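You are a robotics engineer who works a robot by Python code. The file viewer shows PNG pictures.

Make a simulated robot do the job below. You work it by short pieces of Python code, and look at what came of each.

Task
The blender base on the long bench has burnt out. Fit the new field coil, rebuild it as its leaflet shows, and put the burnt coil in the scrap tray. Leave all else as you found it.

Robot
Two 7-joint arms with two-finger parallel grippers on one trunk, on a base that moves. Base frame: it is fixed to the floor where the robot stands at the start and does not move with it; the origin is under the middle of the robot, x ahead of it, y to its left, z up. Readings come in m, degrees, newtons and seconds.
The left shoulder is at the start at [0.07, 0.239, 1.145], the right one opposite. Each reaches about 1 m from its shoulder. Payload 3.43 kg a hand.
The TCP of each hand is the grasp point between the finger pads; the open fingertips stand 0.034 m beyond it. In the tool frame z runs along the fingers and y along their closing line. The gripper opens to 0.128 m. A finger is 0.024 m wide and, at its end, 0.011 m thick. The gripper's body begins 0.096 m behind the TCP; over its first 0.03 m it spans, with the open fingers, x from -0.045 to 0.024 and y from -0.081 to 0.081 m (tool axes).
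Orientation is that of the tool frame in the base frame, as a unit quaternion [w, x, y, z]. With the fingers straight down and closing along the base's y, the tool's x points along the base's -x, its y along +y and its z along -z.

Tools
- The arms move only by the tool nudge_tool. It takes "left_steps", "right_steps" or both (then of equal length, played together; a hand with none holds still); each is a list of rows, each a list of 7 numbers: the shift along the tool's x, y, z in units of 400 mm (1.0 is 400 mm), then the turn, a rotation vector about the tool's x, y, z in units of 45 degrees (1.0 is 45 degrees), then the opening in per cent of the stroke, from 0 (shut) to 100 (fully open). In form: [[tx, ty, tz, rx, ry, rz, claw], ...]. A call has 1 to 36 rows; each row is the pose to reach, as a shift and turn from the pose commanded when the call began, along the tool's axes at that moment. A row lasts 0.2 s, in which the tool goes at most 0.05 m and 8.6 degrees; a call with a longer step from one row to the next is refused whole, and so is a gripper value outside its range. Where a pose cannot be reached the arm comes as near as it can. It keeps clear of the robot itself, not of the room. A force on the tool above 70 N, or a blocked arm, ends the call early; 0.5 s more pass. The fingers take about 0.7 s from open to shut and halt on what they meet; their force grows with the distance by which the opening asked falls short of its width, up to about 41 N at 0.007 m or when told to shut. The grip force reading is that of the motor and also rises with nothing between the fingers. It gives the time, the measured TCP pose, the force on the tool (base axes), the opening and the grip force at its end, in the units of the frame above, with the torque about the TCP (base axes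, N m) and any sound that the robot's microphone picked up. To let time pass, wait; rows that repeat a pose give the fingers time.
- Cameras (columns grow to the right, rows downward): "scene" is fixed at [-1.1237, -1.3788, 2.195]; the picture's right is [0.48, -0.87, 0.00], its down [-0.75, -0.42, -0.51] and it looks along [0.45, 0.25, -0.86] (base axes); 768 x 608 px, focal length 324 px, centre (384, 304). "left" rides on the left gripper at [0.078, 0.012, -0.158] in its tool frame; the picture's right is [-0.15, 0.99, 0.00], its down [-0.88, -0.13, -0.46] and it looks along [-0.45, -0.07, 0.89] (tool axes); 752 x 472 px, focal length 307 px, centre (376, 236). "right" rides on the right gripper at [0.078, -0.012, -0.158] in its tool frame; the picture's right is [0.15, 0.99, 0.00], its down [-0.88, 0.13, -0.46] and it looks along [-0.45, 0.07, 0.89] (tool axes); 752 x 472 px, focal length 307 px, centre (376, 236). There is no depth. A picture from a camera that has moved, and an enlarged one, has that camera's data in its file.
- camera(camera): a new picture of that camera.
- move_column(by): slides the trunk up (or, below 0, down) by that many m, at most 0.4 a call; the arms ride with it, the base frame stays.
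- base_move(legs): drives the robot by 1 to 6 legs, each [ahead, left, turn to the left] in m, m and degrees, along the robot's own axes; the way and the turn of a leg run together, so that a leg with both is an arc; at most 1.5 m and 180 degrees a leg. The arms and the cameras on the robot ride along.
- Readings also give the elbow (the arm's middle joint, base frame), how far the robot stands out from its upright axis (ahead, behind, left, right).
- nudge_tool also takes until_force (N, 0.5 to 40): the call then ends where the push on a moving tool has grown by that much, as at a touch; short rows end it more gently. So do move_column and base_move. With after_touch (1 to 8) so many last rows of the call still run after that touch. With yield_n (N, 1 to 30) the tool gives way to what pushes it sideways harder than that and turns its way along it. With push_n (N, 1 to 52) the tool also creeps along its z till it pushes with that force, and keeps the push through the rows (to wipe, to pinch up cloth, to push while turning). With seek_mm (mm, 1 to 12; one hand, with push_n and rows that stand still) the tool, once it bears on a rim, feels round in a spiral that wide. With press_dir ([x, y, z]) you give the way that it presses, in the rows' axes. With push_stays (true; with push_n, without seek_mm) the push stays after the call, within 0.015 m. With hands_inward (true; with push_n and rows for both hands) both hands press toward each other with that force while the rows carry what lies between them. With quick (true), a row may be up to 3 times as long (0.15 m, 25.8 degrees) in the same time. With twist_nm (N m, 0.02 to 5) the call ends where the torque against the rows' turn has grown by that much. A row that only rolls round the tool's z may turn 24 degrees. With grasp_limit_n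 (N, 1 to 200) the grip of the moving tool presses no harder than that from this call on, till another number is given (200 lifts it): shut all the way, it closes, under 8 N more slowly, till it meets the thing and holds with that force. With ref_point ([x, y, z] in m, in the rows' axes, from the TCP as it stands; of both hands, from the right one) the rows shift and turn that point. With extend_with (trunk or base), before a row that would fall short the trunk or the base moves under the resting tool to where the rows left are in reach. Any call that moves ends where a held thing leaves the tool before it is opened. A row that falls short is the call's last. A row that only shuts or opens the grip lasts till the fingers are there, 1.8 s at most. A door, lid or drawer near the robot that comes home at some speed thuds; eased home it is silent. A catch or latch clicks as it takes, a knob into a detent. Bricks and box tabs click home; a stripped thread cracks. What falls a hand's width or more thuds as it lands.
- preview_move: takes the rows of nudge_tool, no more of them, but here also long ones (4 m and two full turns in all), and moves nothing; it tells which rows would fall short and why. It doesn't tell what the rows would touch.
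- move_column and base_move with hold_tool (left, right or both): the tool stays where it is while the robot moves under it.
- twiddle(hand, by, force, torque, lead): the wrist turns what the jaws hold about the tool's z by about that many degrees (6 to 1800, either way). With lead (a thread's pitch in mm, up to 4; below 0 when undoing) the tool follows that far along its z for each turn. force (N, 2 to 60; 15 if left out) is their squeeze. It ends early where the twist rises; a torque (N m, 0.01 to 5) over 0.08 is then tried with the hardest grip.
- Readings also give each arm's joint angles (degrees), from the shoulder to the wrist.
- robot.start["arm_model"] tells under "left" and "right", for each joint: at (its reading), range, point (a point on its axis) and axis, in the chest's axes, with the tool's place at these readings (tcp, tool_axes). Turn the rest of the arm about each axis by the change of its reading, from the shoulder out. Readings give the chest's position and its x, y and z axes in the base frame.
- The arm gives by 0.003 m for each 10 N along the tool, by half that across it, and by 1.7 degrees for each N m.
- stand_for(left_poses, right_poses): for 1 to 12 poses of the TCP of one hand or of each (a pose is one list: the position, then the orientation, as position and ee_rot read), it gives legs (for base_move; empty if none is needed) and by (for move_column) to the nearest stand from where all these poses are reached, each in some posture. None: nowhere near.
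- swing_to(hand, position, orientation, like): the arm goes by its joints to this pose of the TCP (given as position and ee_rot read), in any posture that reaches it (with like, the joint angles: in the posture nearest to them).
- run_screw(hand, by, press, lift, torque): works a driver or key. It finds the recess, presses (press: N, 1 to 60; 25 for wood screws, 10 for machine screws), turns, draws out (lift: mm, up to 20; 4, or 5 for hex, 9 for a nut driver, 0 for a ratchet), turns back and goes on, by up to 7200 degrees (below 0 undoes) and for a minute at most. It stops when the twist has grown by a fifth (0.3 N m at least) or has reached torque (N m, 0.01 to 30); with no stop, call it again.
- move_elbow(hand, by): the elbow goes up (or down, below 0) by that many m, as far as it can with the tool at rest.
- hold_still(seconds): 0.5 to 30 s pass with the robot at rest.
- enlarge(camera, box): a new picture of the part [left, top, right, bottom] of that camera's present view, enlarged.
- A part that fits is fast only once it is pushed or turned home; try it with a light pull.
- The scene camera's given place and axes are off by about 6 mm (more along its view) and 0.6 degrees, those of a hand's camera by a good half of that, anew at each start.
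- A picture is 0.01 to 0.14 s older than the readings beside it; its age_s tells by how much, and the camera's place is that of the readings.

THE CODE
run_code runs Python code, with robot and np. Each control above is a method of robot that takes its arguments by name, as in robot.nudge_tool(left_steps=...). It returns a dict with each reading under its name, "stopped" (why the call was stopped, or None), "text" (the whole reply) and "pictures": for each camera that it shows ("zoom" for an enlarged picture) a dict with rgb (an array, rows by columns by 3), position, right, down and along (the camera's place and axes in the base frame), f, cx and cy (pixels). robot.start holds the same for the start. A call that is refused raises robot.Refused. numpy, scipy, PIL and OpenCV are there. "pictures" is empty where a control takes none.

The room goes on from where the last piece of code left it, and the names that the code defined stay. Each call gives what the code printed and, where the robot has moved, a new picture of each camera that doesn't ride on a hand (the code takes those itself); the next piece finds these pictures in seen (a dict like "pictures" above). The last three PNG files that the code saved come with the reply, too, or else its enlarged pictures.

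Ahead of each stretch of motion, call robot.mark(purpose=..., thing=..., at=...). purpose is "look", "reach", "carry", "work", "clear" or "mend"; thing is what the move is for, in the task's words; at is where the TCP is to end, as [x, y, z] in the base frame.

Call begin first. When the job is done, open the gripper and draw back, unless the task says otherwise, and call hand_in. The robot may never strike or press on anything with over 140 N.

Request:
begin()

```text
The code runs in /workdir/runs/start0.
clock: 0.0
left_position: [0.3848, 0.5789, 0.9961]
left_ee_rot: [-0.001, 0.001, 1.0, 0.0]
left_ft_force: [-0.3, 0.1, 0.3]
left_wrist_torque: [0.02, -0.01, -0.01]
left_gripper_width: 0.1282
left_grasp_force: 0.0
left_joint angles: [-8.0, 80.4, 32.2, 115.8, 91.5, -115.7, 22.8]
left_elbow: [0.0898, 0.6648, 1.0884]
right_position: [0.521, 0.0108, 0.9756]
right_ee_rot: [-0.001, 0.0, 1.0, -0.001]
right_ft_force: [0.0, 0.2, -0.7]
right_wrist_torque: [-0.03, 0.0, 0.01]
right_gripper_width: 0.1281
right_grasp_force: 0.2
right_joint angles: [81.9, 13.1, -68.7, 106.1, -92.7, 110.8, -89.0]
right_elbow: [0.4921, -0.308, 1.0984]
trunk travel left (down, up): [-0.625, 0.315]
robot x, y, heading: [-0.0028, 0.0031, -0.2]
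stands out: [0.582, 0.299, 0.741, 0.374]
chest position: [0.0036, 0.0018, 1.1439]
chest axes: [[1.0, 0.0, -0.0032], [0.0, 1.0, -0.0021], [0.0032, 0.0021, 1.0]]
at 0 s; pictures: scene
```

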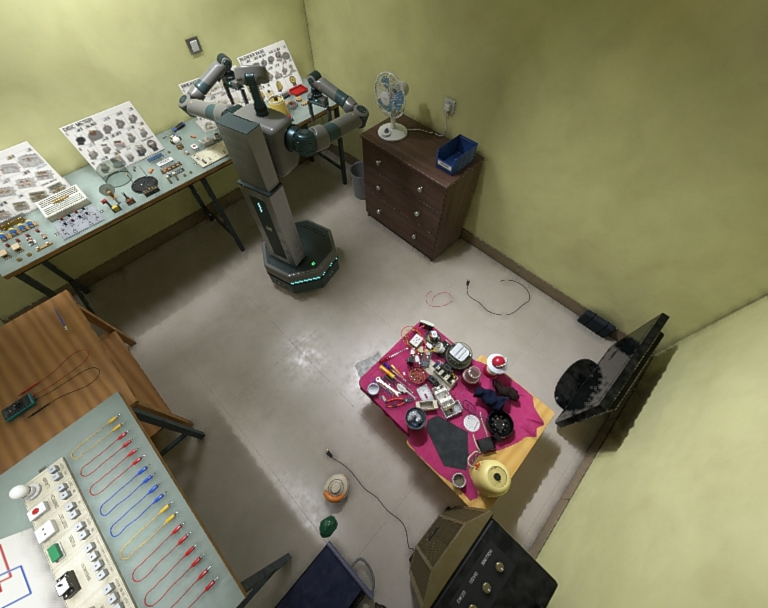

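```python
from PIL import Image
import json
def save(p,name):
    Image.fromarray(p['rgb']).save(name)
print({k:(v if k not in('pictures',) else None) for k,v in robot.start.items()})
L=robot.camera(camera='left'); R=robot.camera(camera='right')
print(L['text'])
print(L['pictures'].keys())
save(L['pictures']['left'],'l.png'); save(R['pictures']['right'],'r.png')
Z=robot.enlarge(camera='scene',box=[170,20,370,180])
save(Z['pictures']['zoom'],'z.png')
for p in (L['pictures']['left'],R['pictures']['right'],Z['pictures']['zoom']):
    print({k:v for k,v in p.items() if k!='rgb'}, p['rgb'].shape)
```

```text
{'stopped': None, 'text': 'clock: 0.0\nleft_position: [0.3848, 0.5789, 0.9961]\nleft_ee_rot: [-0.001, 0.001, 1.0, 0.0]\nleft_ft_force: [-0.3, 0.1, 0.3]\nleft_wrist_torque: [0.02, -0.01, -0.01]\nleft_gripper_width: 0.1282\nleft_grasp_force: 0.0\nleft_joint angles: [-8.0, 80.4, 32.2, 115.8, 91.5, -115.7, 22.8]\nleft_elbow: [0.0898, 0.6648, 1.0884]\nright_position: [0.521, 0.0108, 0.9756]\nright_ee_rot: [-0.001, 0.0, 1.0, -0.001]\nright_ft_force: [0.0, 0.2, -0.7]\nright_wrist_torque: [-0.03, 0.0, 0.01]\nright_gripper_width: 0.1281\nright_grasp_force: 0.2\nright_joint angles: [81.9, 13.1, -68.7, 106.1, -92.7, 110.8, -89.0]\nright_elbow: [0.4921, -0.308, 1.0984]\ntrunk travel left (down, up): [-0.625, 0.315]\nrobot x, y, heading: [-0.0028, 0.0031, -0.2]\nstands out: [0.582, 0.299, 0.741, 0.374]\nchest position: [0.0036, 0.0018, 1.1439]\nchest axes: [[1.0, 0.0, -0.0032], [0.0, 1.0, -0.0021], [0.0032, 0.0021, 1.0]]', 'clock': 0.0, 'left_position': [0.3848, 0.5789, 0.9961], 'left_ee_rot': [-0.001, 0.001, 1.0, 0.0], 'left_ft_force': [-0.3, 0.1, 0.3], 'left_wrist_torque': [0.02, -0.01, -0.01], 'left_gripper_width': 0.1282, 'left_grasp_force': 0.0, 'left_joint angles': [-8.0, 80.4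, 32.2, 115.8, 91.5, -115.7, 22.8], 'left_elbow': [0.0898, 0.6648, 1.0884], 'right_position': [0.521, 0.0108, 0.9756], 'right_ee_rot': [-0.001, 0.0, 1.0, -0.001], 'right_ft_force': [0.0, 0.2, -0.7], 'right_wrist_torque': [-0.03, 0.0, 0.01], 'right_gripper_width': 0.1281, 'right_grasp_force': 0.2, 'right_joint angles': [81.9, 13.1, -68.7, 106.1, -92.7, 110.8, -89.0], 'right_elbow': [0.4921, -0.308, 1.0984], 'trunk travel left (down, up)': [-0.625, 0.315], 'robot x, y, heading': [-0.0028, 0.0031, -0.2], 'stands out': [0.582, 0.299, 0.741, 0.374], 'chest position': [0.0036, 0.0018, 1.1439], 'chest axes': [[1.0, 0.0, -0.0032], [0.0, 1.0, -0.0021], [0.0032, 0.0021, 1.0]], 'pictures': None, 'arm_model': {'left': {'at': [-8.01, 80.37, 32.23, 115.83, 91.54, -115.68, 22.77], 'range': [[-66.0, 170.0], [-23.0, 147.0], [-147.0, 147.0], [2.0, 144.0], [-164.0, 164.0], [-115.0, 115.0], [-172.0, 172.0]], 'point': [[0.0663, 0.1609, 0.0009], [0.0663, 0.237, 0.0011], [0.0634, 0.3638, -0.02], [0.0862, 0.6624, -0.0558], [0.1877, 0.655, -0.0078], [0.3774, 0.5748, 0.0922], [0.3777, 0.575, 0.0372]], 'axis': [[0.0, -1.0, -0.0021], [0.9907, 0.0003, -0.1362], [0.0228, -0.9863, 0.1636], [0.4148, -0.1396, -0.8991], [-0.8286, 0.3502, -0.4367], [-0.3869, -0.9221, -0.0054], [-0.0055, -0.0035, 1.0]], 'slides': [False, False, False, False, False, False, False], 'tcp': [0.3787, 0.5756, -0.1438], 'tool_axes': [[-1.0, -0.0001, -0.0055], [-0.0001, 1.0, 0.0035], [0.0055, 0.0035, -1.0]]}, 'right': {'at': [81.86, 13.1, -68.68, 106.12, -92.65, 110.76, -88.99], 'range': [[-66.0, 170.0], [-23.0, 147.0], [-147.0, 147.0], [2.0, 144.0], [-164.0, 164.0], [-115.0, 115.0], [-172.0, 172.0]], 'point': [[0.0663, -0.1657, 0.0002], [0.0663, -0.2418, 0.0001], [0.1903, -0.2709, -0.0173], [0.488, -0.3092, -0.047], [0.5186, -0.2075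, -0.0098], [0.5143, 0.0062, 0.072], [0.5146, 0.0064, 0.017]], 'axis': [[0.0, -1.0, -0.0021], [-0.1385, 0.0021, -0.9904], [0.9646, -0.2263, -0.1353], [0.0474, -0.3561, 0.9333], [-0.0186, 0.9338, 0.3572], [-0.9998, -0.0178, -0.0056], [0.0055, 0.0031, -1.0]], 'slides': [False, False, False, False, False, False, False], 'tcp': [0.5156, 0.007, -0.164], 'tool_axes': [[-1.0, -0.0002, -0.0055], [-0.0002, 1.0, 0.0031], [0.0055, 0.0031, -1.0]]}}}
taken
dict_keys(['left'])
{'position': array([0.3063, 0.5917, 1.1531]), 'right': array([ 0.1466,  0.9892, -0.0017]), 'down': array([ 0.8813, -0.1299,  0.4545]), 'along': array([ 0.4494, -0.0682, -0.8907]), 'f': 307.4, 'cx': 376.0, 'cy': 236.0, 'age_s': 0.043} (472, 752, 3)
{'position': array([ 4.4520e-01, -8.0000e-04,  1.1346e+00]), 'right': array([-1.447e-01,  9.895e-01, -6.000e-04]), 'down': array([0.881 , 0.1291, 0.4551]), 'along': array([ 0.4503,  0.0654, -0.8904]), 'f': 307.4, 'cx': 376.0, 'cy': 236.0, 'age_s': 0.045} (472, 752, 3)
{'position': array([-1.1237, -1.3788,  2.195 ]), 'right': array([ 0.4846, -0.8748,  0.    ]), 'down': array([-0.7506, -0.4158, -0.5136]), 'along': array([ 0.4492,  0.2489, -0.8581]), 'f': 1233.3, 'cx': 817.2, 'cy': 1079.2, 'age_s': 0.076} (608, 768, 3)
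at 0 s; pictures: l.png, r.png, z.png
```

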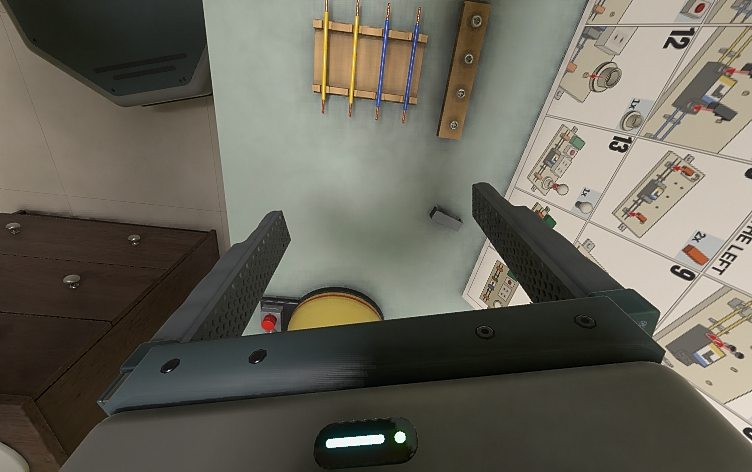

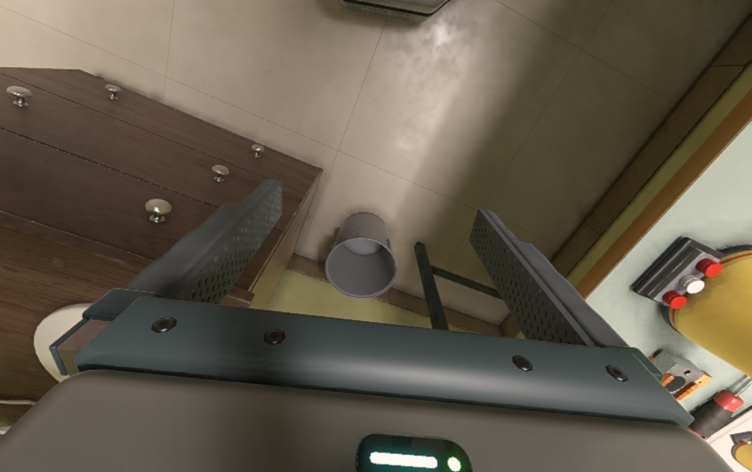

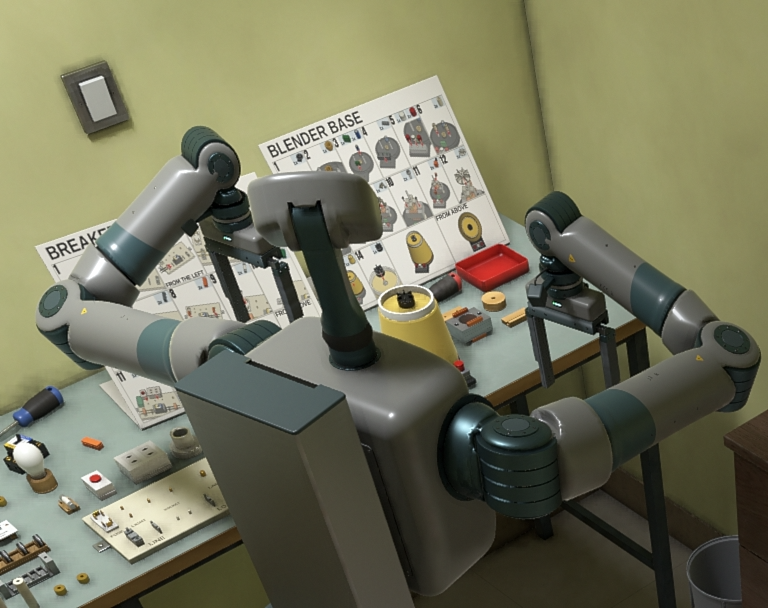

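```python
def zoom(cam,box,name):
    Z=robot.enlarge(camera=cam,box=box)
    p=Z['pictures']['zoom']; save(p,name); return p
z1=zoom('scene',[232,35,312,100],'z1.png')
z2=zoom('scene',[255,75,335,135],'z2.png')
z3=zoom('right',[600,200,752,472],'z3.png')
```

```text
at 0 s; pictures: z1.png, z2.png, z3.png
```

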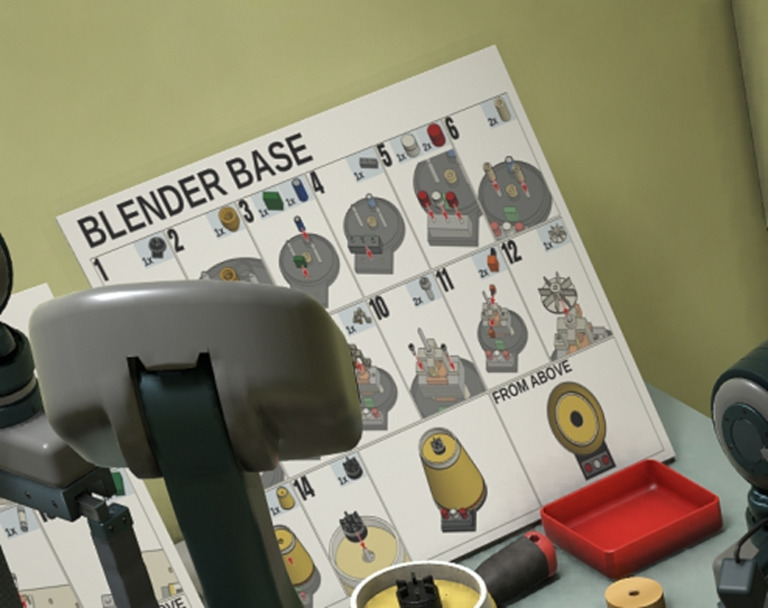

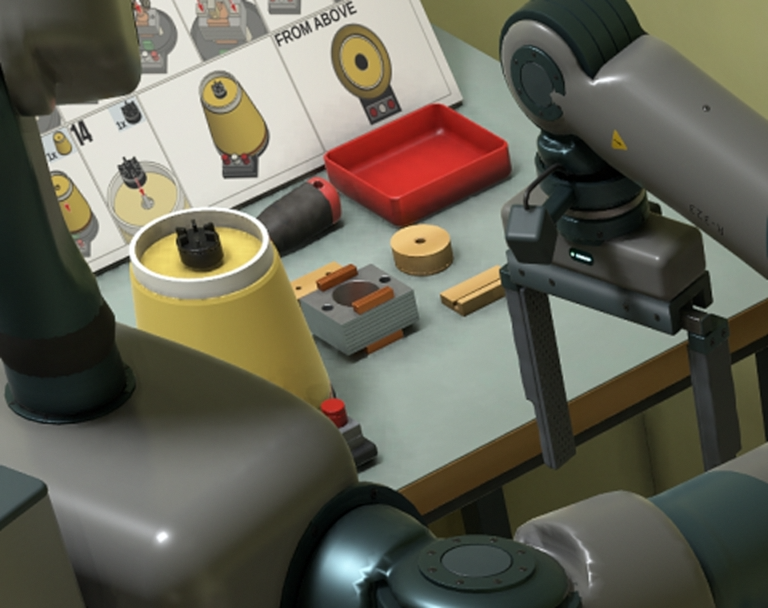

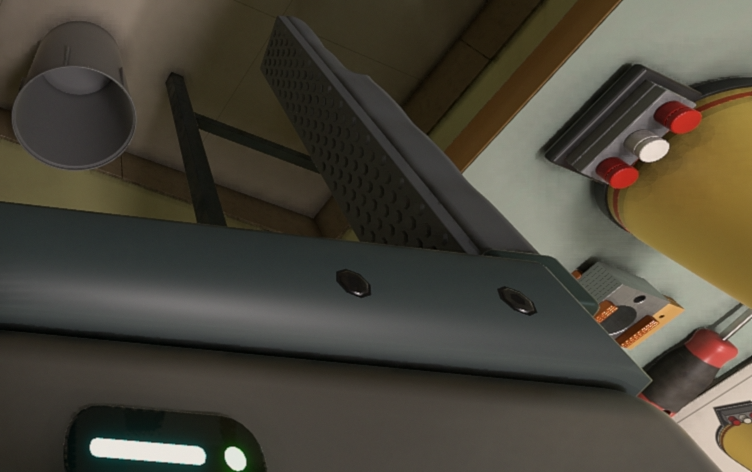

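```python
from scipy.spatial.transform import Rotation as Rot
def ray(p,u,v):
    d=np.array(p['along'])+np.array(p['right'])*(u-p['cx'])/p['f']+np.array(p['down'])*(v-p['cy'])/p['f']
    return np.array(p['position'],float), d/np.linalg.norm(d)
def onz(p,u,v,z):
    o,d=ray(p,u,v); return o+d*(z-o[2])/d[2]
def tri(*obs):
    A=np.zeros((3,3));b=np.zeros(3); rs=[]
    for p,u,v in obs:
        o,d=ray(p,u,v); M=np.eye(3)-np.outer(d,d); A+=M;b+=M@o; rs.append((o,M))
    x=np.linalg.solve(A,b)
    return x,[float(np.linalg.norm(M@(x-o))) for o,M in rs]
def proj(p,X):
    d=np.array(X)-np.array(p['position']); z=d@p['along']
    return np.array([p['cx']+p['f']*(d@p['right'])/z,p['cy']+p['f']*(d@p['down'])/z])
np.set_printoptions(precision=4,suppress=True,linewidth=150)
l0=L['pictures']['left']; r0=R['pictures']['right']
print(tri((l0,269,322),(r0,712,267)))
print(tri((z2,333,408),(r0,712,267)))
print(tri((z2,333,408),(r0,674,299)))
for z in (0.75,0.8,0.85):
    print(z)
    for n,(u,v) in dict(edge1=(400,490),edge2=(768,300),coil=(360,325),tray=(420,180),disc=(422,255),block=(475,295),drv=(300,220),lf1=(465,103),lf2=(100,272)).items():
        print(n,onz(z2,u,v,z))
    print('l edge',onz(l0,206,0,z),onz(l0,230,245,z),'r edge',onz(r0,752,125,z),onz(r0,575,300,z))
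zoom('left',[230,0,530,180],'z1.png');
zoom('left',[230,170,530,340],'z2.png');
```

```text
(array([0.5767, 0.4053, 0.837 ]), [0.0024903999430171825, 0.0024903999430172536])
(array([0.5359, 0.2787, 0.939 ]), [0.006465060235849253, 0.006465060235849294])
(array([0.6027, 0.343 , 0.8862]), [0.009950382618252025, 0.00995038261825199])
0.75
edge1 [0.7252 0.4203 0.75  ]
edge2 [1.1063 0.3165 0.75  ]
coil [0.9058 0.5977 0.75  ]
tray [1.121 0.695 0.75 ]
disc [1.0212 0.6185 0.75  ]
block [0.9914 0.5403 0.75  ]
drv [1.0158 0.7466 0.75  ]
lf1 [1.2492 0.7399 0.75  ]
lf2 [0.8645 0.8449 0.75  ]
l edge [0.206  0.4239 0.75  ] [0.4928 0.3425 0.75  ] r edge [0.4289 0.4471 0.75  ] [0.7061 0.3533 0.75  ]
0.8
edge1 [0.6612 0.358  0.8   ]
edge2 [1.0292 0.2578 0.8   ]
coil [0.8356 0.5293 0.8   ]
tray [1.0433 0.6232 0.8   ]
disc [0.947  0.5494 0.8   ]
block [0.9182 0.4739 0.8   ]
drv [0.9417 0.673  0.8   ]
lf1 [1.1671 0.6666 0.8   ]
lf2 [0.7957 0.768  0.8   ]
l edge [0.2184 0.4447 0.8   ] [0.4697 0.3734 0.8   ] r edge [0.431  0.3888 0.8   ] [0.6722 0.3072 0.8   ]
0.85
edge1 [0.5972 0.2958 0.85  ]
edge2 [0.952  0.1991 0.85  ]
coil [0.7654 0.4609 0.85  ]
tray [0.9657 0.5515 0.85  ]
disc [0.8727 0.4803 0.85  ]
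block [0.845  0.4075 0.85  ]
drv [0.8677 0.5995 0.85  ]
lf1 [1.085  0.5933 0.85  ]
lf2 [0.7269 0.691  0.85  ]
l edge [0.2309 0.4656 0.85  ] [0.4465 0.4044 0.85  ] r edge [0.4331 0.3306 0.85  ] [0.6383 0.2612 0.85  ]
at 0 s; pictures: z1.png, z2.png
```

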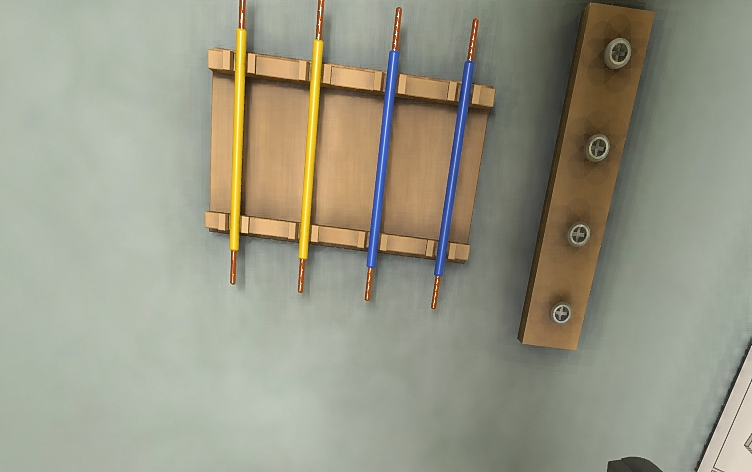

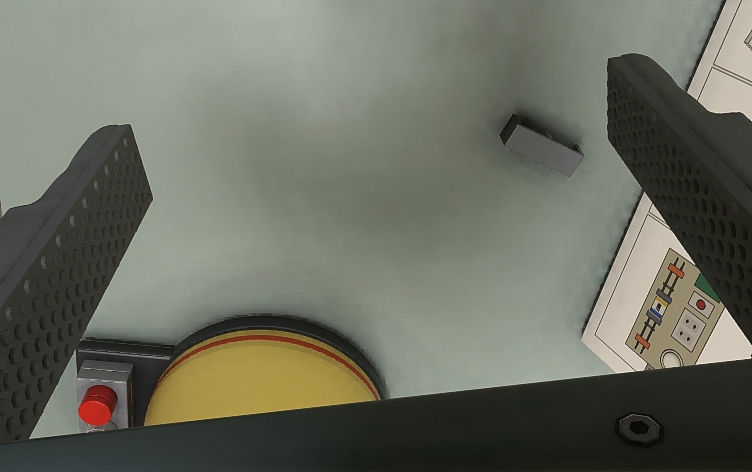

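```python
S=robot.camera(camera='scene')['pictures']['scene']
for n,(u,v) in dict(ch1=(367,212),ch2=(432,260),ch3=(461,236),bin=(359,196),leg=(346,182),leg2=(243,250),leg3=(212,215)).items():
    print(n,onz(S,u,v,0))
print('r bin',onz(r0,364,228,0),'chest', onz(r0,323,168,0), onz(r0,418,243,0),onz(r0,85,70,0))
za=zoom('scene',[330,60,500,270],'z1.png');
zb=zoom('scene',[230,190,370,300],'z2.png');
zc=zoom('scene',[262,40,312,90],'z3.png');
```

```text
ch1 [ 0.8376 -0.1076  0.    ]
ch2 [ 0.6097 -0.8892  0.    ]
ch3 [ 0.9865 -1.0031  0.    ]
bin [0.9899 0.0736 0.    ]
leg [1.1031 0.2969 0.    ]
leg2 [-0.0909  0.6048  0.    ]
leg3 [0.095 1.151 0.   ]
r bin [0.9898 0.0286 0.    ] chest [ 0.7662 -0.1539  0.    ] [1.0261 0.2616 0.    ] [ 0.5566 -0.941   0.    ]
at 0 s; pictures: z1.png, z2.png, z3.png
```

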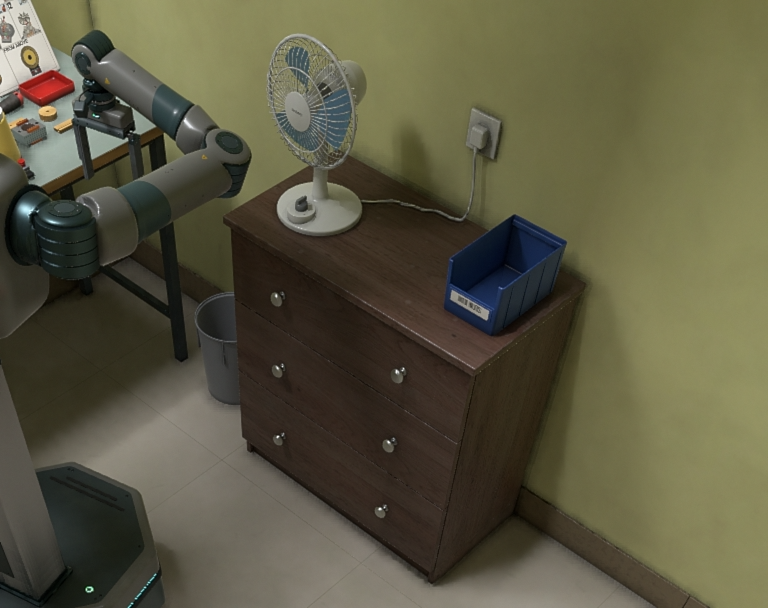

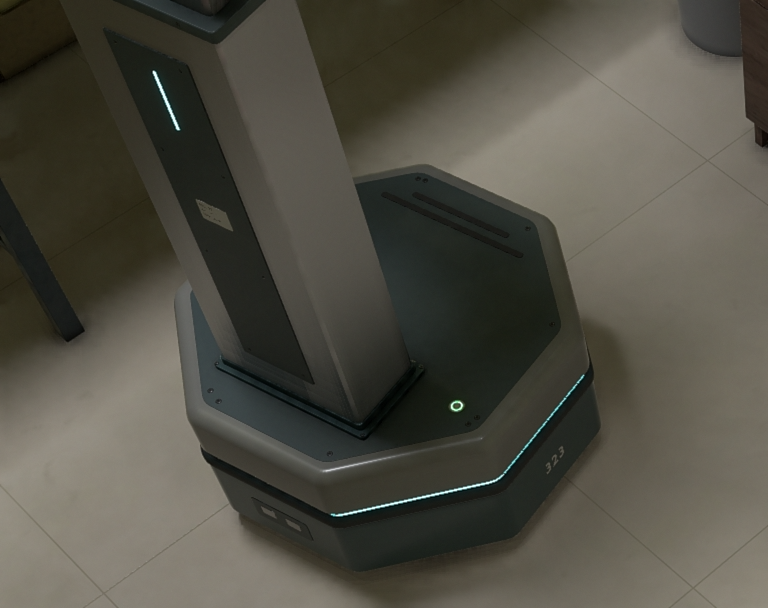

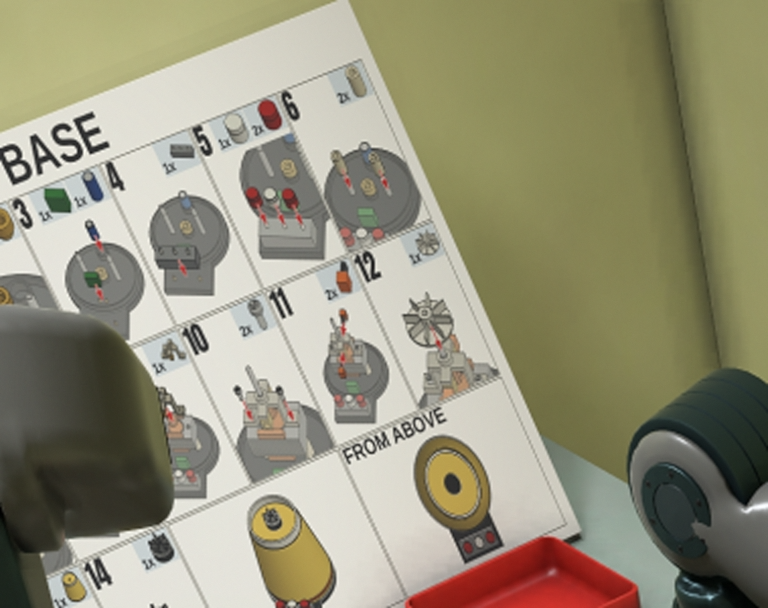

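```python
st={}
def upd(r):
    for k,v in r.items():
        if k not in('pictures','text'): st[k]=v
    return r
upd(robot.start)
th=np.radians(74.2)
V=np.array([[np.sin(th)/th,-(1-np.cos(th))/th],[(1-np.cos(th))/th,np.sin(th)/th]])
al=np.linalg.solve(V,[0.353,0.021]); print(al)
robot.mark(purpose='reach',thing='blender base',at=[0.48,0.53,1.176])
r=upd(robot.move_column(by=0.2)); print(r['stopped'])
r=upd(robot.base_move(legs=[[float(al[0]),float(al[1]),74.2]])); print(r['text'])
r1=robot.camera(camera='right')['pictures']['right']; save(r1,'r.png')
```

```text
[ 0.3158 -0.2106]
None
clock: 6.8
left_position: [-0.1009, 0.5476, 1.1959]
left_ee_rot: [0.001, -0.604, 0.797, -0.001]
left_ft_force: [0.1, 0.0, 0.3]
left_wrist_torque: [0.0, -0.02, -0.01]
left_gripper_width: 0.1282
left_grasp_force: 0.1
left_joint angles: [-7.8, 80.2, 32.3, 115.9, 91.6, -116.0, 22.9]
left_elbow: [-0.2607, 0.2873, 1.285]
right_position: [0.4829, 0.5239, 1.1764]
right_ee_rot: [-0.001, -0.605, 0.797, -0.002]
right_ft_force: [-0.2, 0.3, 0.6]
right_wrist_torque: [-0.02, 0.01, 0.01]
right_gripper_width: 0.1281
right_grasp_force: 0.1
right_joint angles: [81.9, 13.1, -68.7, 106.2, -92.5, 110.8, -88.9]
right_elbow: [0.7802, 0.4114, 1.2939]
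trunk travel left (down, up): [-0.824, 0.116]
robot x, y, heading: [0.3551, 0.0201, 74.1]
stands out: [0.582, 0.299, 0.741, 0.373]
chest position: [0.352, 0.0242, 1.3439]
chest axes: [[0.2705, 0.9627, -0.0029], [-0.9627, 0.2705, -0.0021], [-0.0012, 0.0033, 1.0]]
cut short: leg 1
at 7 s; pictures: scene, r.png
```

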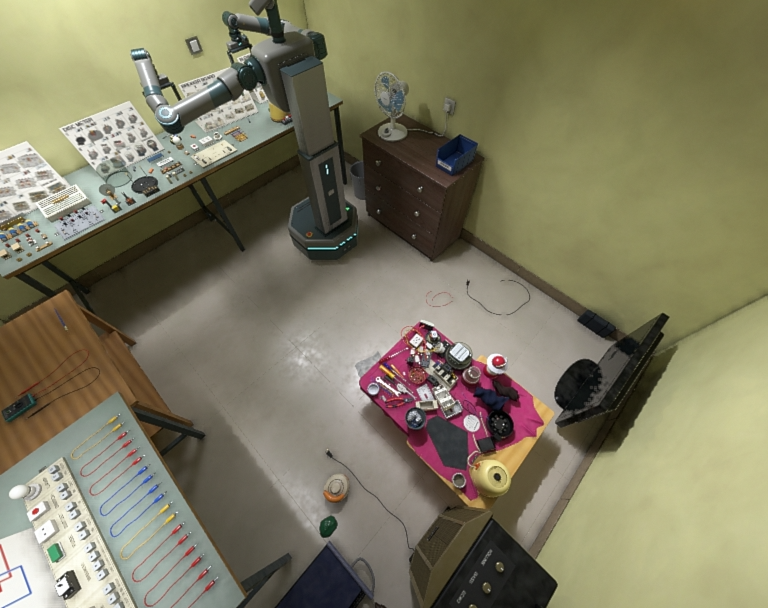

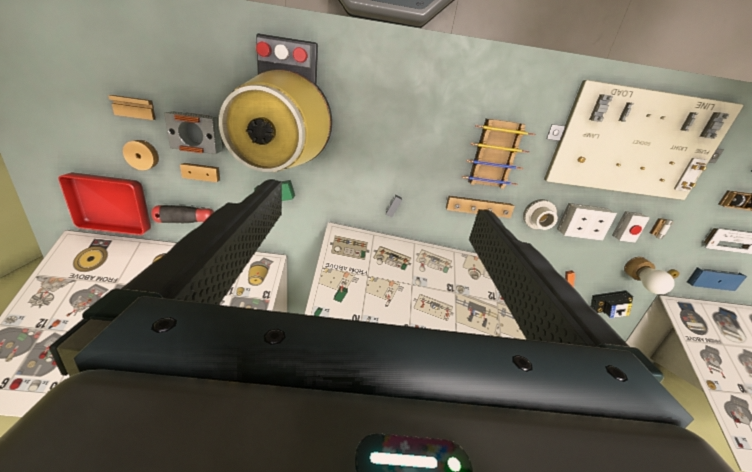

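```python
print({k:v for k,v in r.items() if k not in ('text','pictures')})
def zoom(cam,box,name=None,rot=False):
    Z=robot.enlarge(camera=cam,box=[int(round(b)) for b in box])
    p=Z['pictures']['zoom']
    if name:
        im=Image.fromarray(p['rgb'])
        if rot: im=im.rotate(180)
        im.save(name)
    return p
a1=zoom('right',[50,80,250,240],'z1.png');
a2=zoom('right',[190,20,420,230],'z2.png');
a3=zoom('scene',[230,170,380,280],'z3.png');
```

```text
{'stopped': None, 'clock': 6.8, 'left_position': [-0.1009, 0.5476, 1.1959], 'left_ee_rot': [0.001, -0.604, 0.797, -0.001], 'left_ft_force': [0.1, 0.0, 0.3], 'left_wrist_torque': [0.0, -0.02, -0.01], 'left_gripper_width': 0.1282, 'left_grasp_force': 0.1, 'left_joint angles': [-7.8, 80.2, 32.3, 115.9, 91.6, -116.0, 22.9], 'left_elbow': [-0.2607, 0.2873, 1.285], 'right_position': [0.4829, 0.5239, 1.1764], 'right_ee_rot': [-0.001, -0.605, 0.797, -0.002], 'right_ft_force': [-0.2, 0.3, 0.6], 'right_wrist_torque': [-0.02, 0.01, 0.01], 'right_gripper_width': 0.1281, 'right_grasp_force': 0.1, 'right_joint angles': [81.9, 13.1, -68.7, 106.2, -92.5, 110.8, -88.9], 'right_elbow': [0.7802, 0.4114, 1.2939], 'trunk travel left (down, up)': [-0.824, 0.116], 'robot x, y, heading': [0.3551, 0.0201, 74.1], 'stands out': [0.582, 0.299, 0.741, 0.373], 'chest position': [0.352, 0.0242, 1.3439], 'chest axes': [[0.2705, 0.9627, -0.0029], [-0.9627, 0.2705, -0.0021], [-0.0012, 0.0033, 1.0]], 'cut short': 'leg 1'}
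at 7 s; pictures: z1.png, z2.png, z3.png
```

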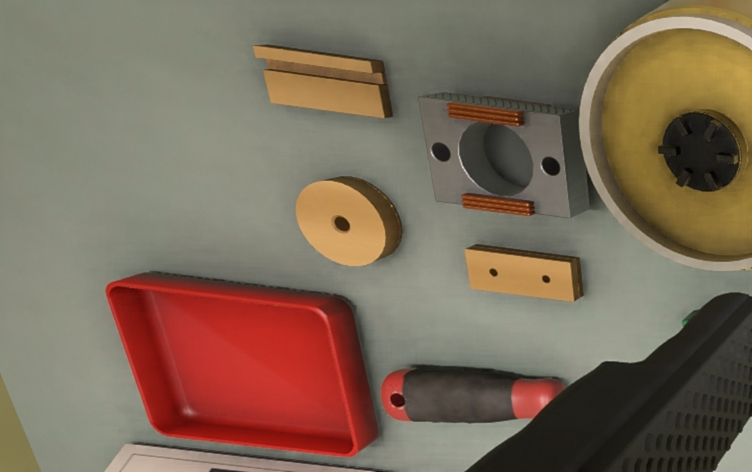

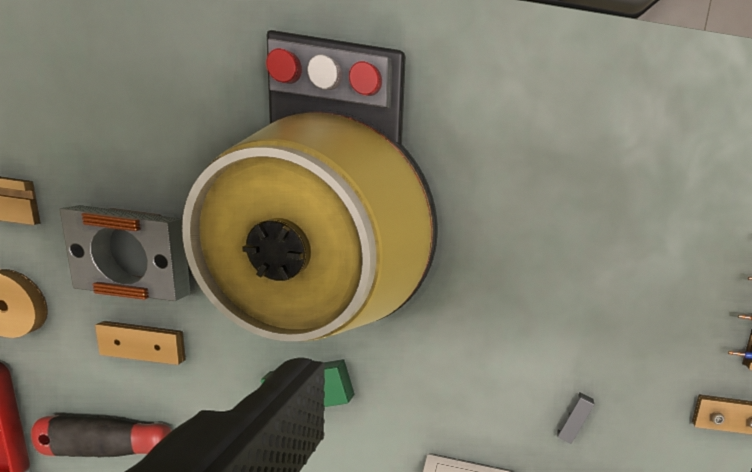

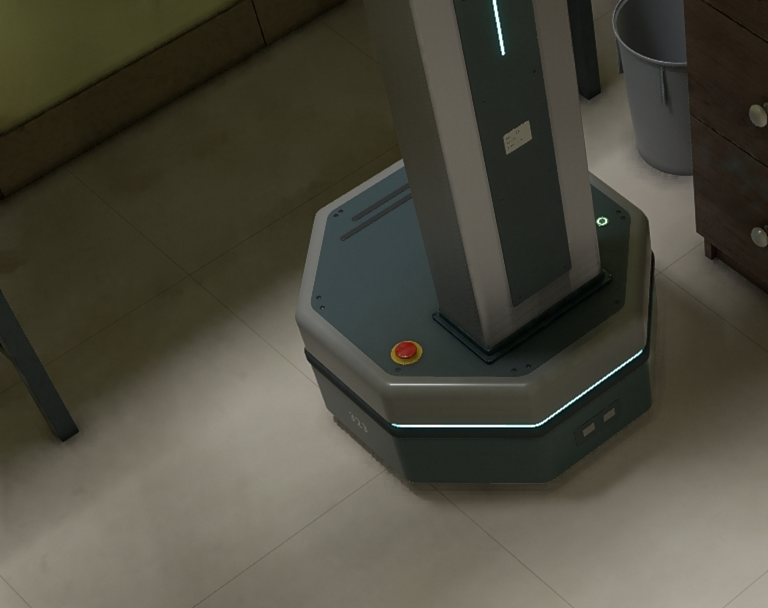

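```python
from scipy.spatial.transform import Slerp
H=np.radians(74.1)
WB=np.array([[np.sin(H),-np.cos(H),0],[np.cos(H),np.sin(H),0],[0,0,1]])  # base->W (u right, n ahead)
def toW(p): return WB@np.array(p,float)
def toB(p): return WB.T@np.array(p,float)
def picW(p):
    q=dict(p)
    for k in('position','right','down','along'): q[k]=WB@np.array(p[k],float)
    return q
def q2R(q): return Rot.from_quat([q[1],q[2],q[3],q[0]]).as_matrix()
def R2q(Rm):
    q=Rot.from_matrix(Rm).as_quat(); return [float(q[3]),float(q[0]),float(q[1]),float(q[2])]
def pose(h): return toW(st[h+'_position']), WB@q2R(st[h+'_ee_rot'])
R0=np.array([[0,-1,0],[-1,0,0],[0,0,-1]],float)  # columns: tool x=-n, y=-u, z=down
def rz(a): return Rot.from_euler('z',a,degrees=True).as_matrix()
def rx(a): return Rot.from_euler('x',a,degrees=True).as_matrix()
def ry(a): return Rot.from_euler('y',a,degrees=True).as_matrix()
def ori(yaw=0,pitch=0,roll=0): return rz(yaw)@rx(pitch)@ry(roll)@R0
G={'left':100.,'right':100.}
def pct(w): return float(np.clip(w/0.128*100,0,100))
def sample(p0,Ra,g0,wps,v=0.04,w=7.5,blend=0.03,ease=True,n=None):
    P=[np.array(p0,float)];Rs=[Ra];Gs=[g0];vs=[];bl=[0]
    for wp in wps:
        P.append(np.array(wp.get('p',P[-1]),float));Rs.append(wp.get('R',Rs[-1]));Gs.append(wp.get('g',Gs[-1]));vs.append(wp.get('v',v));bl.append(wp.get('b',blend))
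    S=[0]
    for i in range(len(P)-1):
        d=np.linalg.norm(P[i+1]-P[i]);a=np.degrees(Rot.from_matrix(Rs[i].T@Rs[i+1]).magnitude())
        S.append(S[-1]+max(d/vs[i],a/w,abs(Gs[i+1]-Gs[i])/28,1e-3))
    S=np.array(S);T=S[-1]
    sl=Slerp(S,Rot.from_matrix(np.array(Rs)))
    def lin(s): return np.array([np.interp(s,S,[p[k] for p in P]) for k in range(3)])
    def pos(s):
        for i in range(1,len(P)-1):
            la=np.linalg.norm(P[i]-P[i-1]);lb=np.linalg.norm(P[i+1]-P[i])
            if la<1e-6 or lb<1e-6 or bl[i]<=0: continue
            ra=min(bl[i],la/2);rb=min(bl[i],lb/2)
            sa=S[i]-(S[i]-S[i-1])*ra/la;sb=S[i]+(S[i+1]-S[i])*rb/lb
            if sa<s<sb:
                A=lin(sa);B=lin(sb)
                t=0.5*(s-sa)/(S[i]-sa) if s<S[i] else 0.5+0.5*(s-S[i])/(sb-S[i])
                return (1-t)**2*A+2*t*(1-t)*P[i]+t*t*B
        return lin(s)
    e=1.5 if (ease and T>1.5) else 0
    N=n or max(1,int(np.ceil(T+e-1e-6)))
    ts=np.arange(1,N+1,dtype=float)
    if e:
        vm=T/(N-e)
        ss=np.where(ts<e,vm*ts**2/(2*e),np.where(ts>N-e,T-vm*(N-ts)**2/(2*e),vm*(ts-e/2)))
    else: ss=ts/N*T
    ss=np.clip(ss,0,T)
    return [(pos(s),sl(s).as_matrix(),float(np.interp(s,S,Gs))) for s in ss]
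def torows(p0,Ra,seq):
    return [[*map(float,Ra.T@(p-p0)/0.4),*map(float,Rot.from_matrix(Ra.T@Rm).as_rotvec(degrees=True)/45),float(np.clip(g,0,100))] for p,Rm,g in seq]
def brief(r,hs=('right',)):
    for h in hs:
        p,Rm=pose(h)
        print(h,'p',p,'z',Rm[:,2],'yaw %.1f'%np.degrees(np.arctan2(-Rm[1,1],-Rm[0,1])),'F',toW(st[h+'_ft_force']).round(1),'T',toW(st[h+'_wrist_torque']).round(2),'w',st[h+'_gripper_width'],'gf',st[h+'_grasp_force'],'\n   q',st[h+'_joint angles'],'elb',toW(st[h+'_elbow']).round(2))
    known=('clock','trunk travel left (down, up)','robot x, y, heading','stands out','chest position','chest axes','text','pictures')
    ex={k:v for k,v in r.items() if k not in known and not any(k==h+'_'+s for h in('left','right') for s in('position','ee_rot','ft_force','wrist_torque','gripper_width','grasp_force','joint angles','elbow'))}
    print('   t',r.get('clock'),ex)
def go(h,wps,v=0.04,w=7.5,blend=0.03,ease=True,hold=0,preview=False,quiet=False,**kw):
    if isinstance(wps,dict): wps=[wps]
    p0,Ra=pose(h)
    seq=sample(p0,Ra,G[h],wps,v,w,blend,ease); seq+= [seq[-1]]*hold
    if preview:
        print(len(seq),robot.preview_move(**{h+'_steps':torows(p0,Ra,seq[:36] if len(seq)<=36 else seq[1::2]+[seq[-1]])})['text']);return
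    while seq:
        part,seq=seq[:36],seq[36:]
        r=upd(robot.nudge_tool(**{h+'_steps':torows(p0,Ra,part)},**kw)); G[h]=part[-1][2]
        if r['stopped']: break
        p0,Ra=part[-1][:2]
    if not quiet: brief(r,(h,))
    return r
def mark(purpose,thing,at): robot.mark(purpose=purpose,thing=thing,at=[round(float(x),4) for x in toB(at)])
def cam(c,name=None,rot=False):
    p=robot.camera(camera=c)['pictures'][c]
    if name:
        im=Image.fromarray(p['rgb']); (im.rotate(180) if rot else im).save(name)
    return picW(p)
def zm(c,box,name=None,rot=False): return picW(zoom(c,box,name,rot))
print(pose('right'),pose('left'))
a1=picW(a1);a2=picW(a2);r1=picW(r1);l0=picW(l0);r0=picW(r0)
print(onz(r1,65,232,0.8),onz(r1,286,255,0.8))
go('right',dict(p=[0.66,0.70,1.18],R=ori(0,52)),preview=True)
```

```text
(array([0.3209, 0.6362, 1.1764]), array([[ 0.0053, -1.    ,  0.002 ],
       [-1.    , -0.0053, -0.004 ],
       [ 0.004 , -0.002 , -1.    ]])) (array([-0.2471,  0.499 ,  1.1959]), array([[ 0.0037, -1.    ,  0.0028],
       [-1.    , -0.0037,  0.0004],
       [-0.0004, -0.0028, -1.    ]]))
[0.8907 0.9112 0.8   ] [0.4657 0.8986 0.8   ]
11 every row is in reach
at 7 s; pictures: scene
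```

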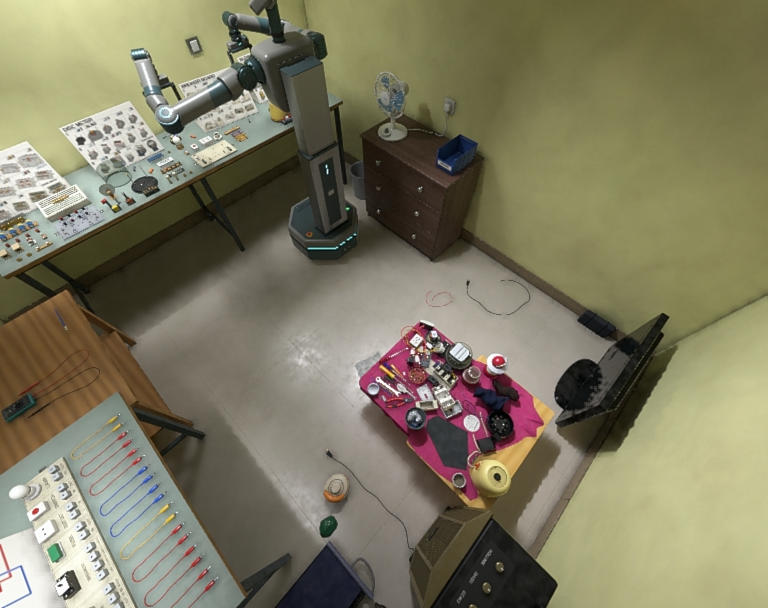

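```python
mark('look','leaflet',[0.65,0.76,1.17])
r=go('right',dict(p=[0.65,0.76,1.17],R=ori(0,52)))
r2=cam('right','r.png',True)
```

```text
right p [0.6512 0.761  1.1716] z [ 0.0025  0.7873 -0.6166] yaw -0.1 F [0.4 0.4 1. ] T [ 0.   -0.01  0.01] w 0.1281 gf 0.0 
   q [77.7, 64.0, -80.4, 129.6, -143.9, 72.2, -107.6] elb [0.95 0.4  1.31]
   t 10.2 {'stopped': None, "right joints allow a turn about the tool's z of": [340.0, -70.0]}
at 10 s; pictures: scene, r.png
```

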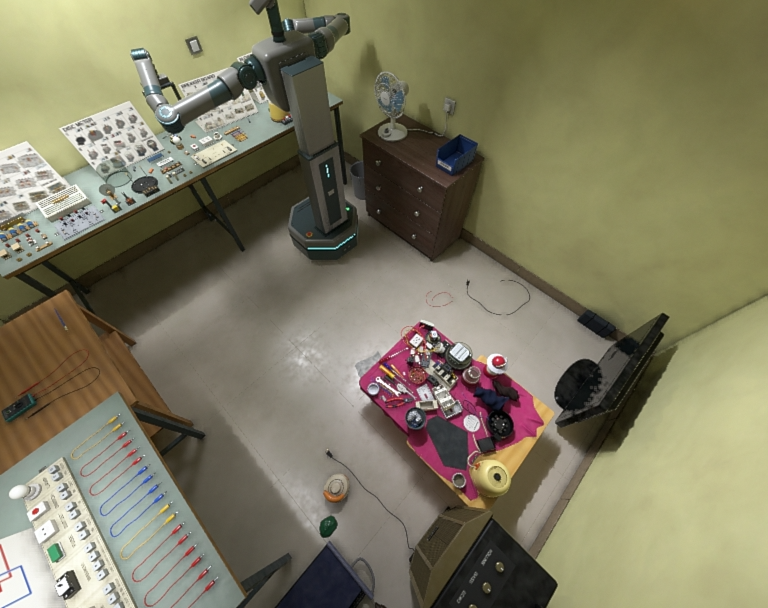

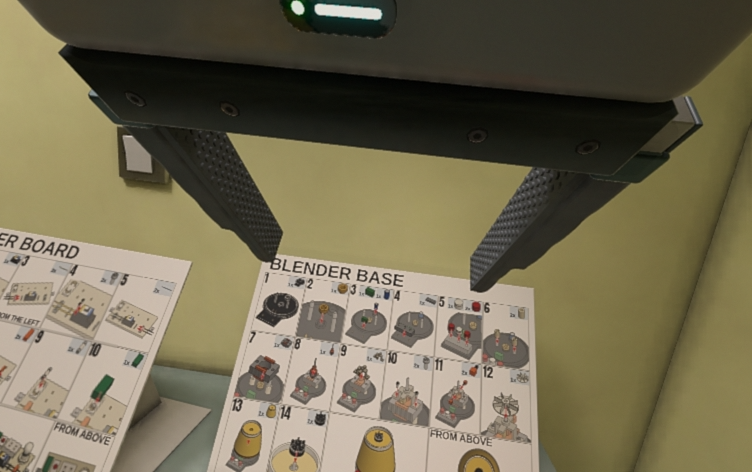

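```python
def zr(c,box,name):
    # box given in the 180-rotated picture
    l,t,rr,b=box
    return zm(c,[752-rr,472-b,752-l,472-t],name,True)
zr('right',[225,325,355,407],'z1.png');
zr('right',[330,345,455,425],'z2.png');
zr('right',[420,355,560,450],'z3.png');
```

```text
at 10 s; pictures: z1.png, z2.png, z3.png
```

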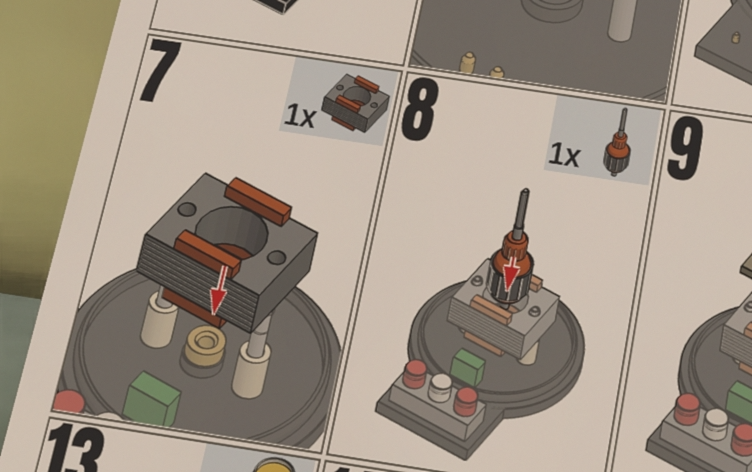

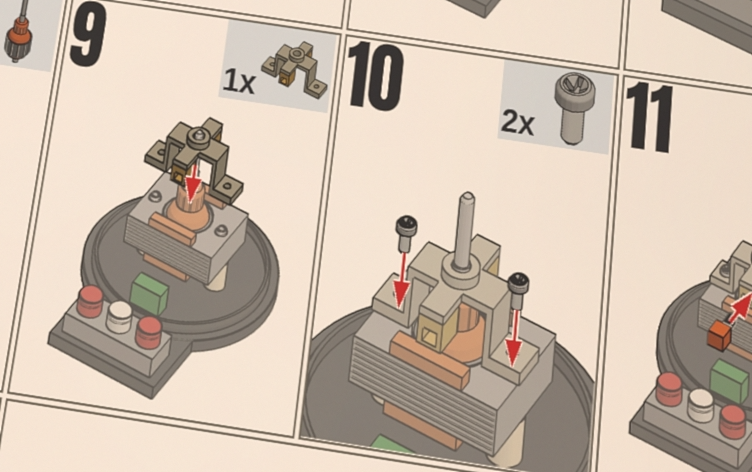

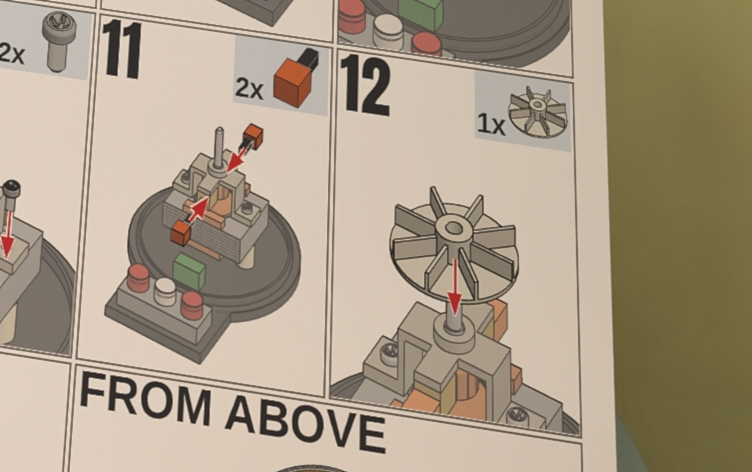

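```python
zr('right',[250,265,400,360],'z1.png');
zr('right',[385,280,540,377],'z2.png');
zr('right',[210,390,345,472],'z3.png');
```

```text
at 10 s; pictures: z1.png, z2.png, z3.png
```

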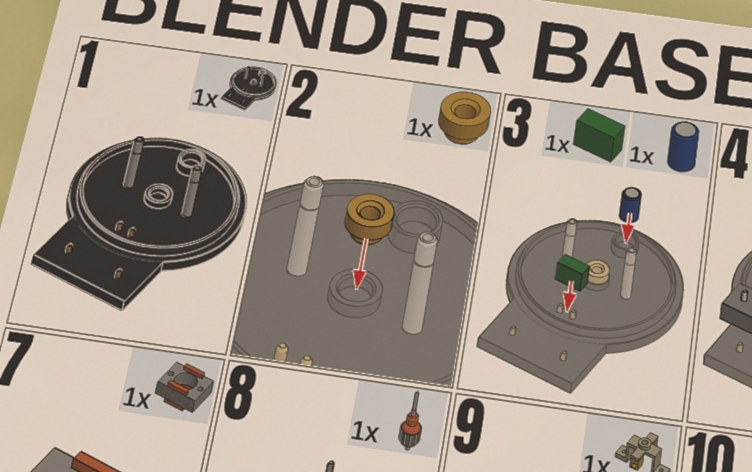

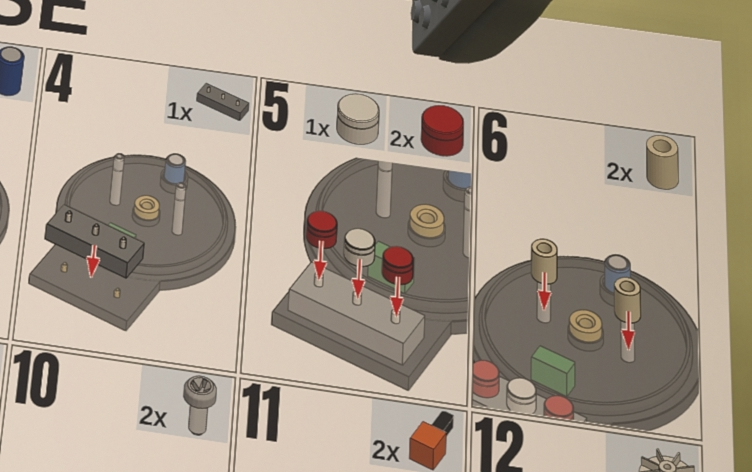

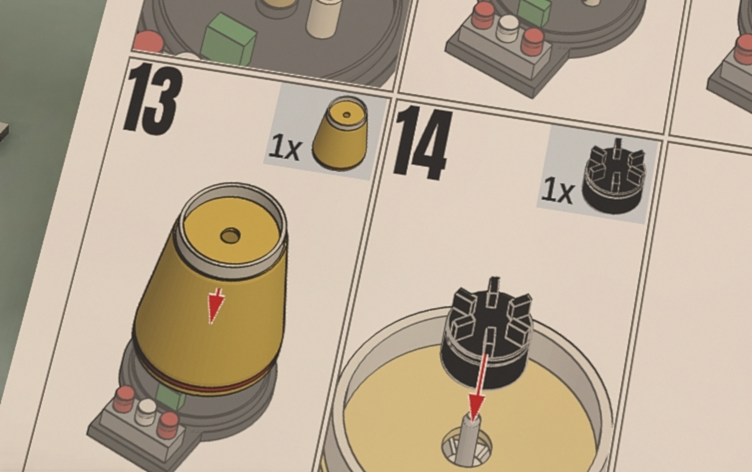

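```python
import shutil
def crop(p,box,name,scale=3,rot=True):
    im=Image.fromarray(p['rgb'])
    if rot: im=im.rotate(180)
    im=im.crop(box); im=im.resize((int(im.width*scale),int(im.height*scale)),Image.LANCZOS); im.save(name)
zr('right',[370,360,450,425],'z1.png');
zr('right',[420,360,490,430],'z2.png');
zr('right',[325,345,395,415],'z3.png');
```

```text
at 10 s; pictures: z1.png, z2.png, z3.png
```

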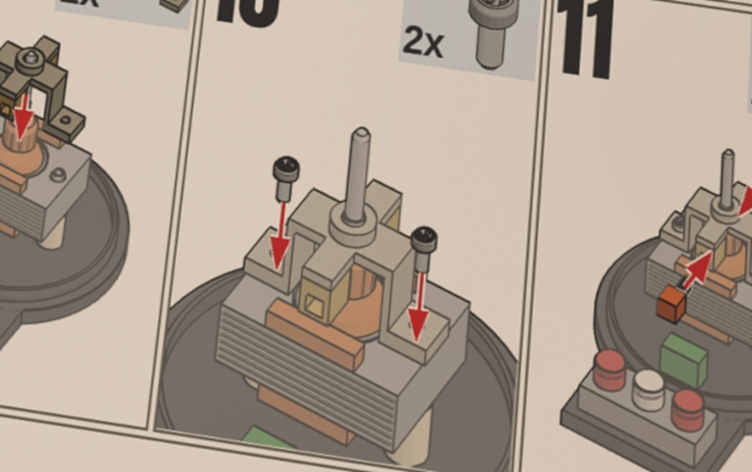

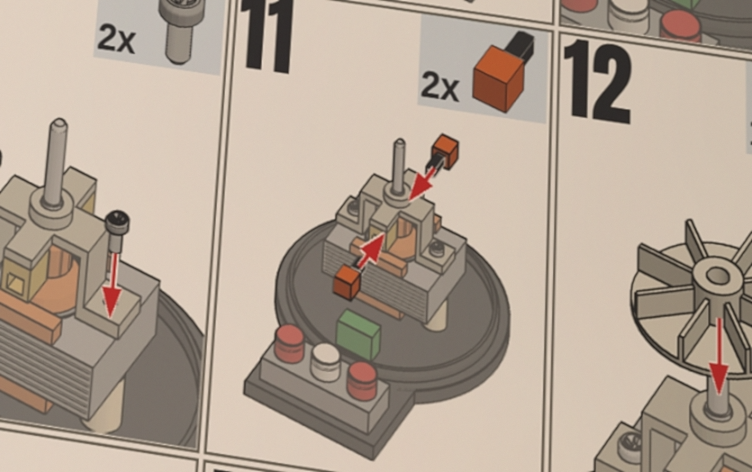

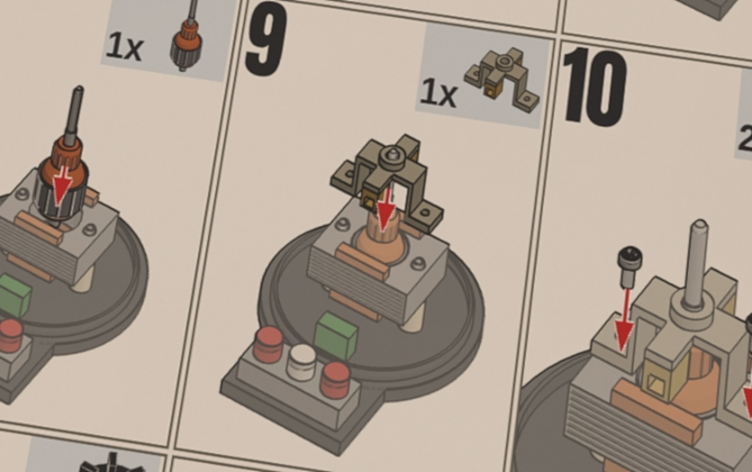

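```python
zs=picW(z2)
print(tri((a2,277,250),(zs,198,234)))
print('key',tri((a2,365,78),(r0,712,267),(l0,269,322)))
print('key2',tri((a2,283,66),(r0,674,299)))
for z in (0.95,0.97,0.99): print(onz(a2,277,250,z), np.linalg.norm(onz(a2,279,148,z)-onz(a2,279,340,z)))
print('base',onz(a2,437,230,0.805),onz(a2,268,31,0.81),onz(a2,404,50,0.81))
print('tray',[onz(a1,*q,0.825) for q in [(107,285),(330,295),(355,455),(155,432)]])
print('disc',onz(a1,341,224,0.82),'groove',onz(a1,320,70,0.812),'scr',onz(a1,493,272,0.812),onz(a1,546,279,0.812),'coil',onz(a1,441,152,0.84),onz(a1,550,166,0.84))
print('drv',onz(a1,382,396,0.815),onz(a1,565,398,0.815))
print('green',onz(a2,335,380,0.815),'grey',onz(a2,575,418,0.81),'rack',onz(r1,470,150,0.8),onz(r1,448,205,0.8))
```

```text
(array([0.466 , 0.6272, 0.9727]), [0.012520350686158737, 0.012520350686158718])
key (array([0.4434, 0.5468, 0.8373]), [0.00122912412198758, 0.0028417159142005294, 0.002357512723887671])
key2 (array([0.4951, 0.5469, 0.8375]), [0.0017377848569737752, 0.0017377848569738589])
[0.4612 0.6354 0.95  ] 0.09861134244111817
[0.4545 0.6315 0.97  ] 0.0934766721760248
[0.4478 0.6276 0.99  ] 0.08834200191093142
base [0.395  0.6322 0.805 ] [0.5114 0.528  0.81  ] [0.4249 0.5253 0.81  ]
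tray [array([0.8432, 0.7858, 0.825 ]), array([0.7176, 0.7726, 0.825 ]), array([0.7229, 0.8779, 0.825 ]), array([0.8428, 0.88  , 0.825 ])]
disc [0.7069 0.7311 0.82  ] groove [0.7079 0.6511 0.812 ] scr [0.6302 0.7493 0.812 ] [0.6    0.7489 0.812 ] coil [0.6334 0.6778 0.84  ] [0.5778 0.6765 0.84  ]
drv [0.7062 0.839  0.815 ] [0.5939 0.8232 0.815 ]
green [0.4632 0.7535 0.815 ] grey [0.2714 0.7584 0.81  ] rack [0.1593 0.6421 0.8   ] [0.1709 0.7451 0.8   ]
at 10 s; pictures: none, as the robot has not moved
```

```python
DB={}
def snap(h,key,name=None,rot=True):
    p=cam(h,name,rot); p['tool']=pose(h); p['hand']=h; DB[key]=p; return p
def zsnap(h,key,box,name=None):
    p=zr(h,box,name or 'tmp.png'); p['tool']=pose(h); p['hand']=h; DB[key]=p; return p
def U(p,x,y):
    # pixel in the rotated picture -> raw pixel
    hh,ww=p['rgb'].shape[:2]; return (p,ww-1-x,hh-1-y)
mark('reach','drive coupling',[0.468,0.635,1.01])
r=go('right',dict(p=[0.575,0.70,1.07],R=ori(0,0),g=70))
snap('right','A','r.png');
```

```text
right p [0.576  0.6988 1.0704] z [-0.0024  0.0068 -1.    ] yaw -0.0 F [-0.2 -0.2  0.4] T [0.01 0.   0.  ] w 0.0901 gf 0.1 
   q [81.7, 45.9, -84.2, 108.0, -96.0, 91.1, -118.2] elb [0.86 0.51 1.3 ]
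   t 13.2 {'stopped': None, "right joints allow a turn about the tool's z of": [290.0, -50.0]}
at 13 s; pictures: scene, r.png
```

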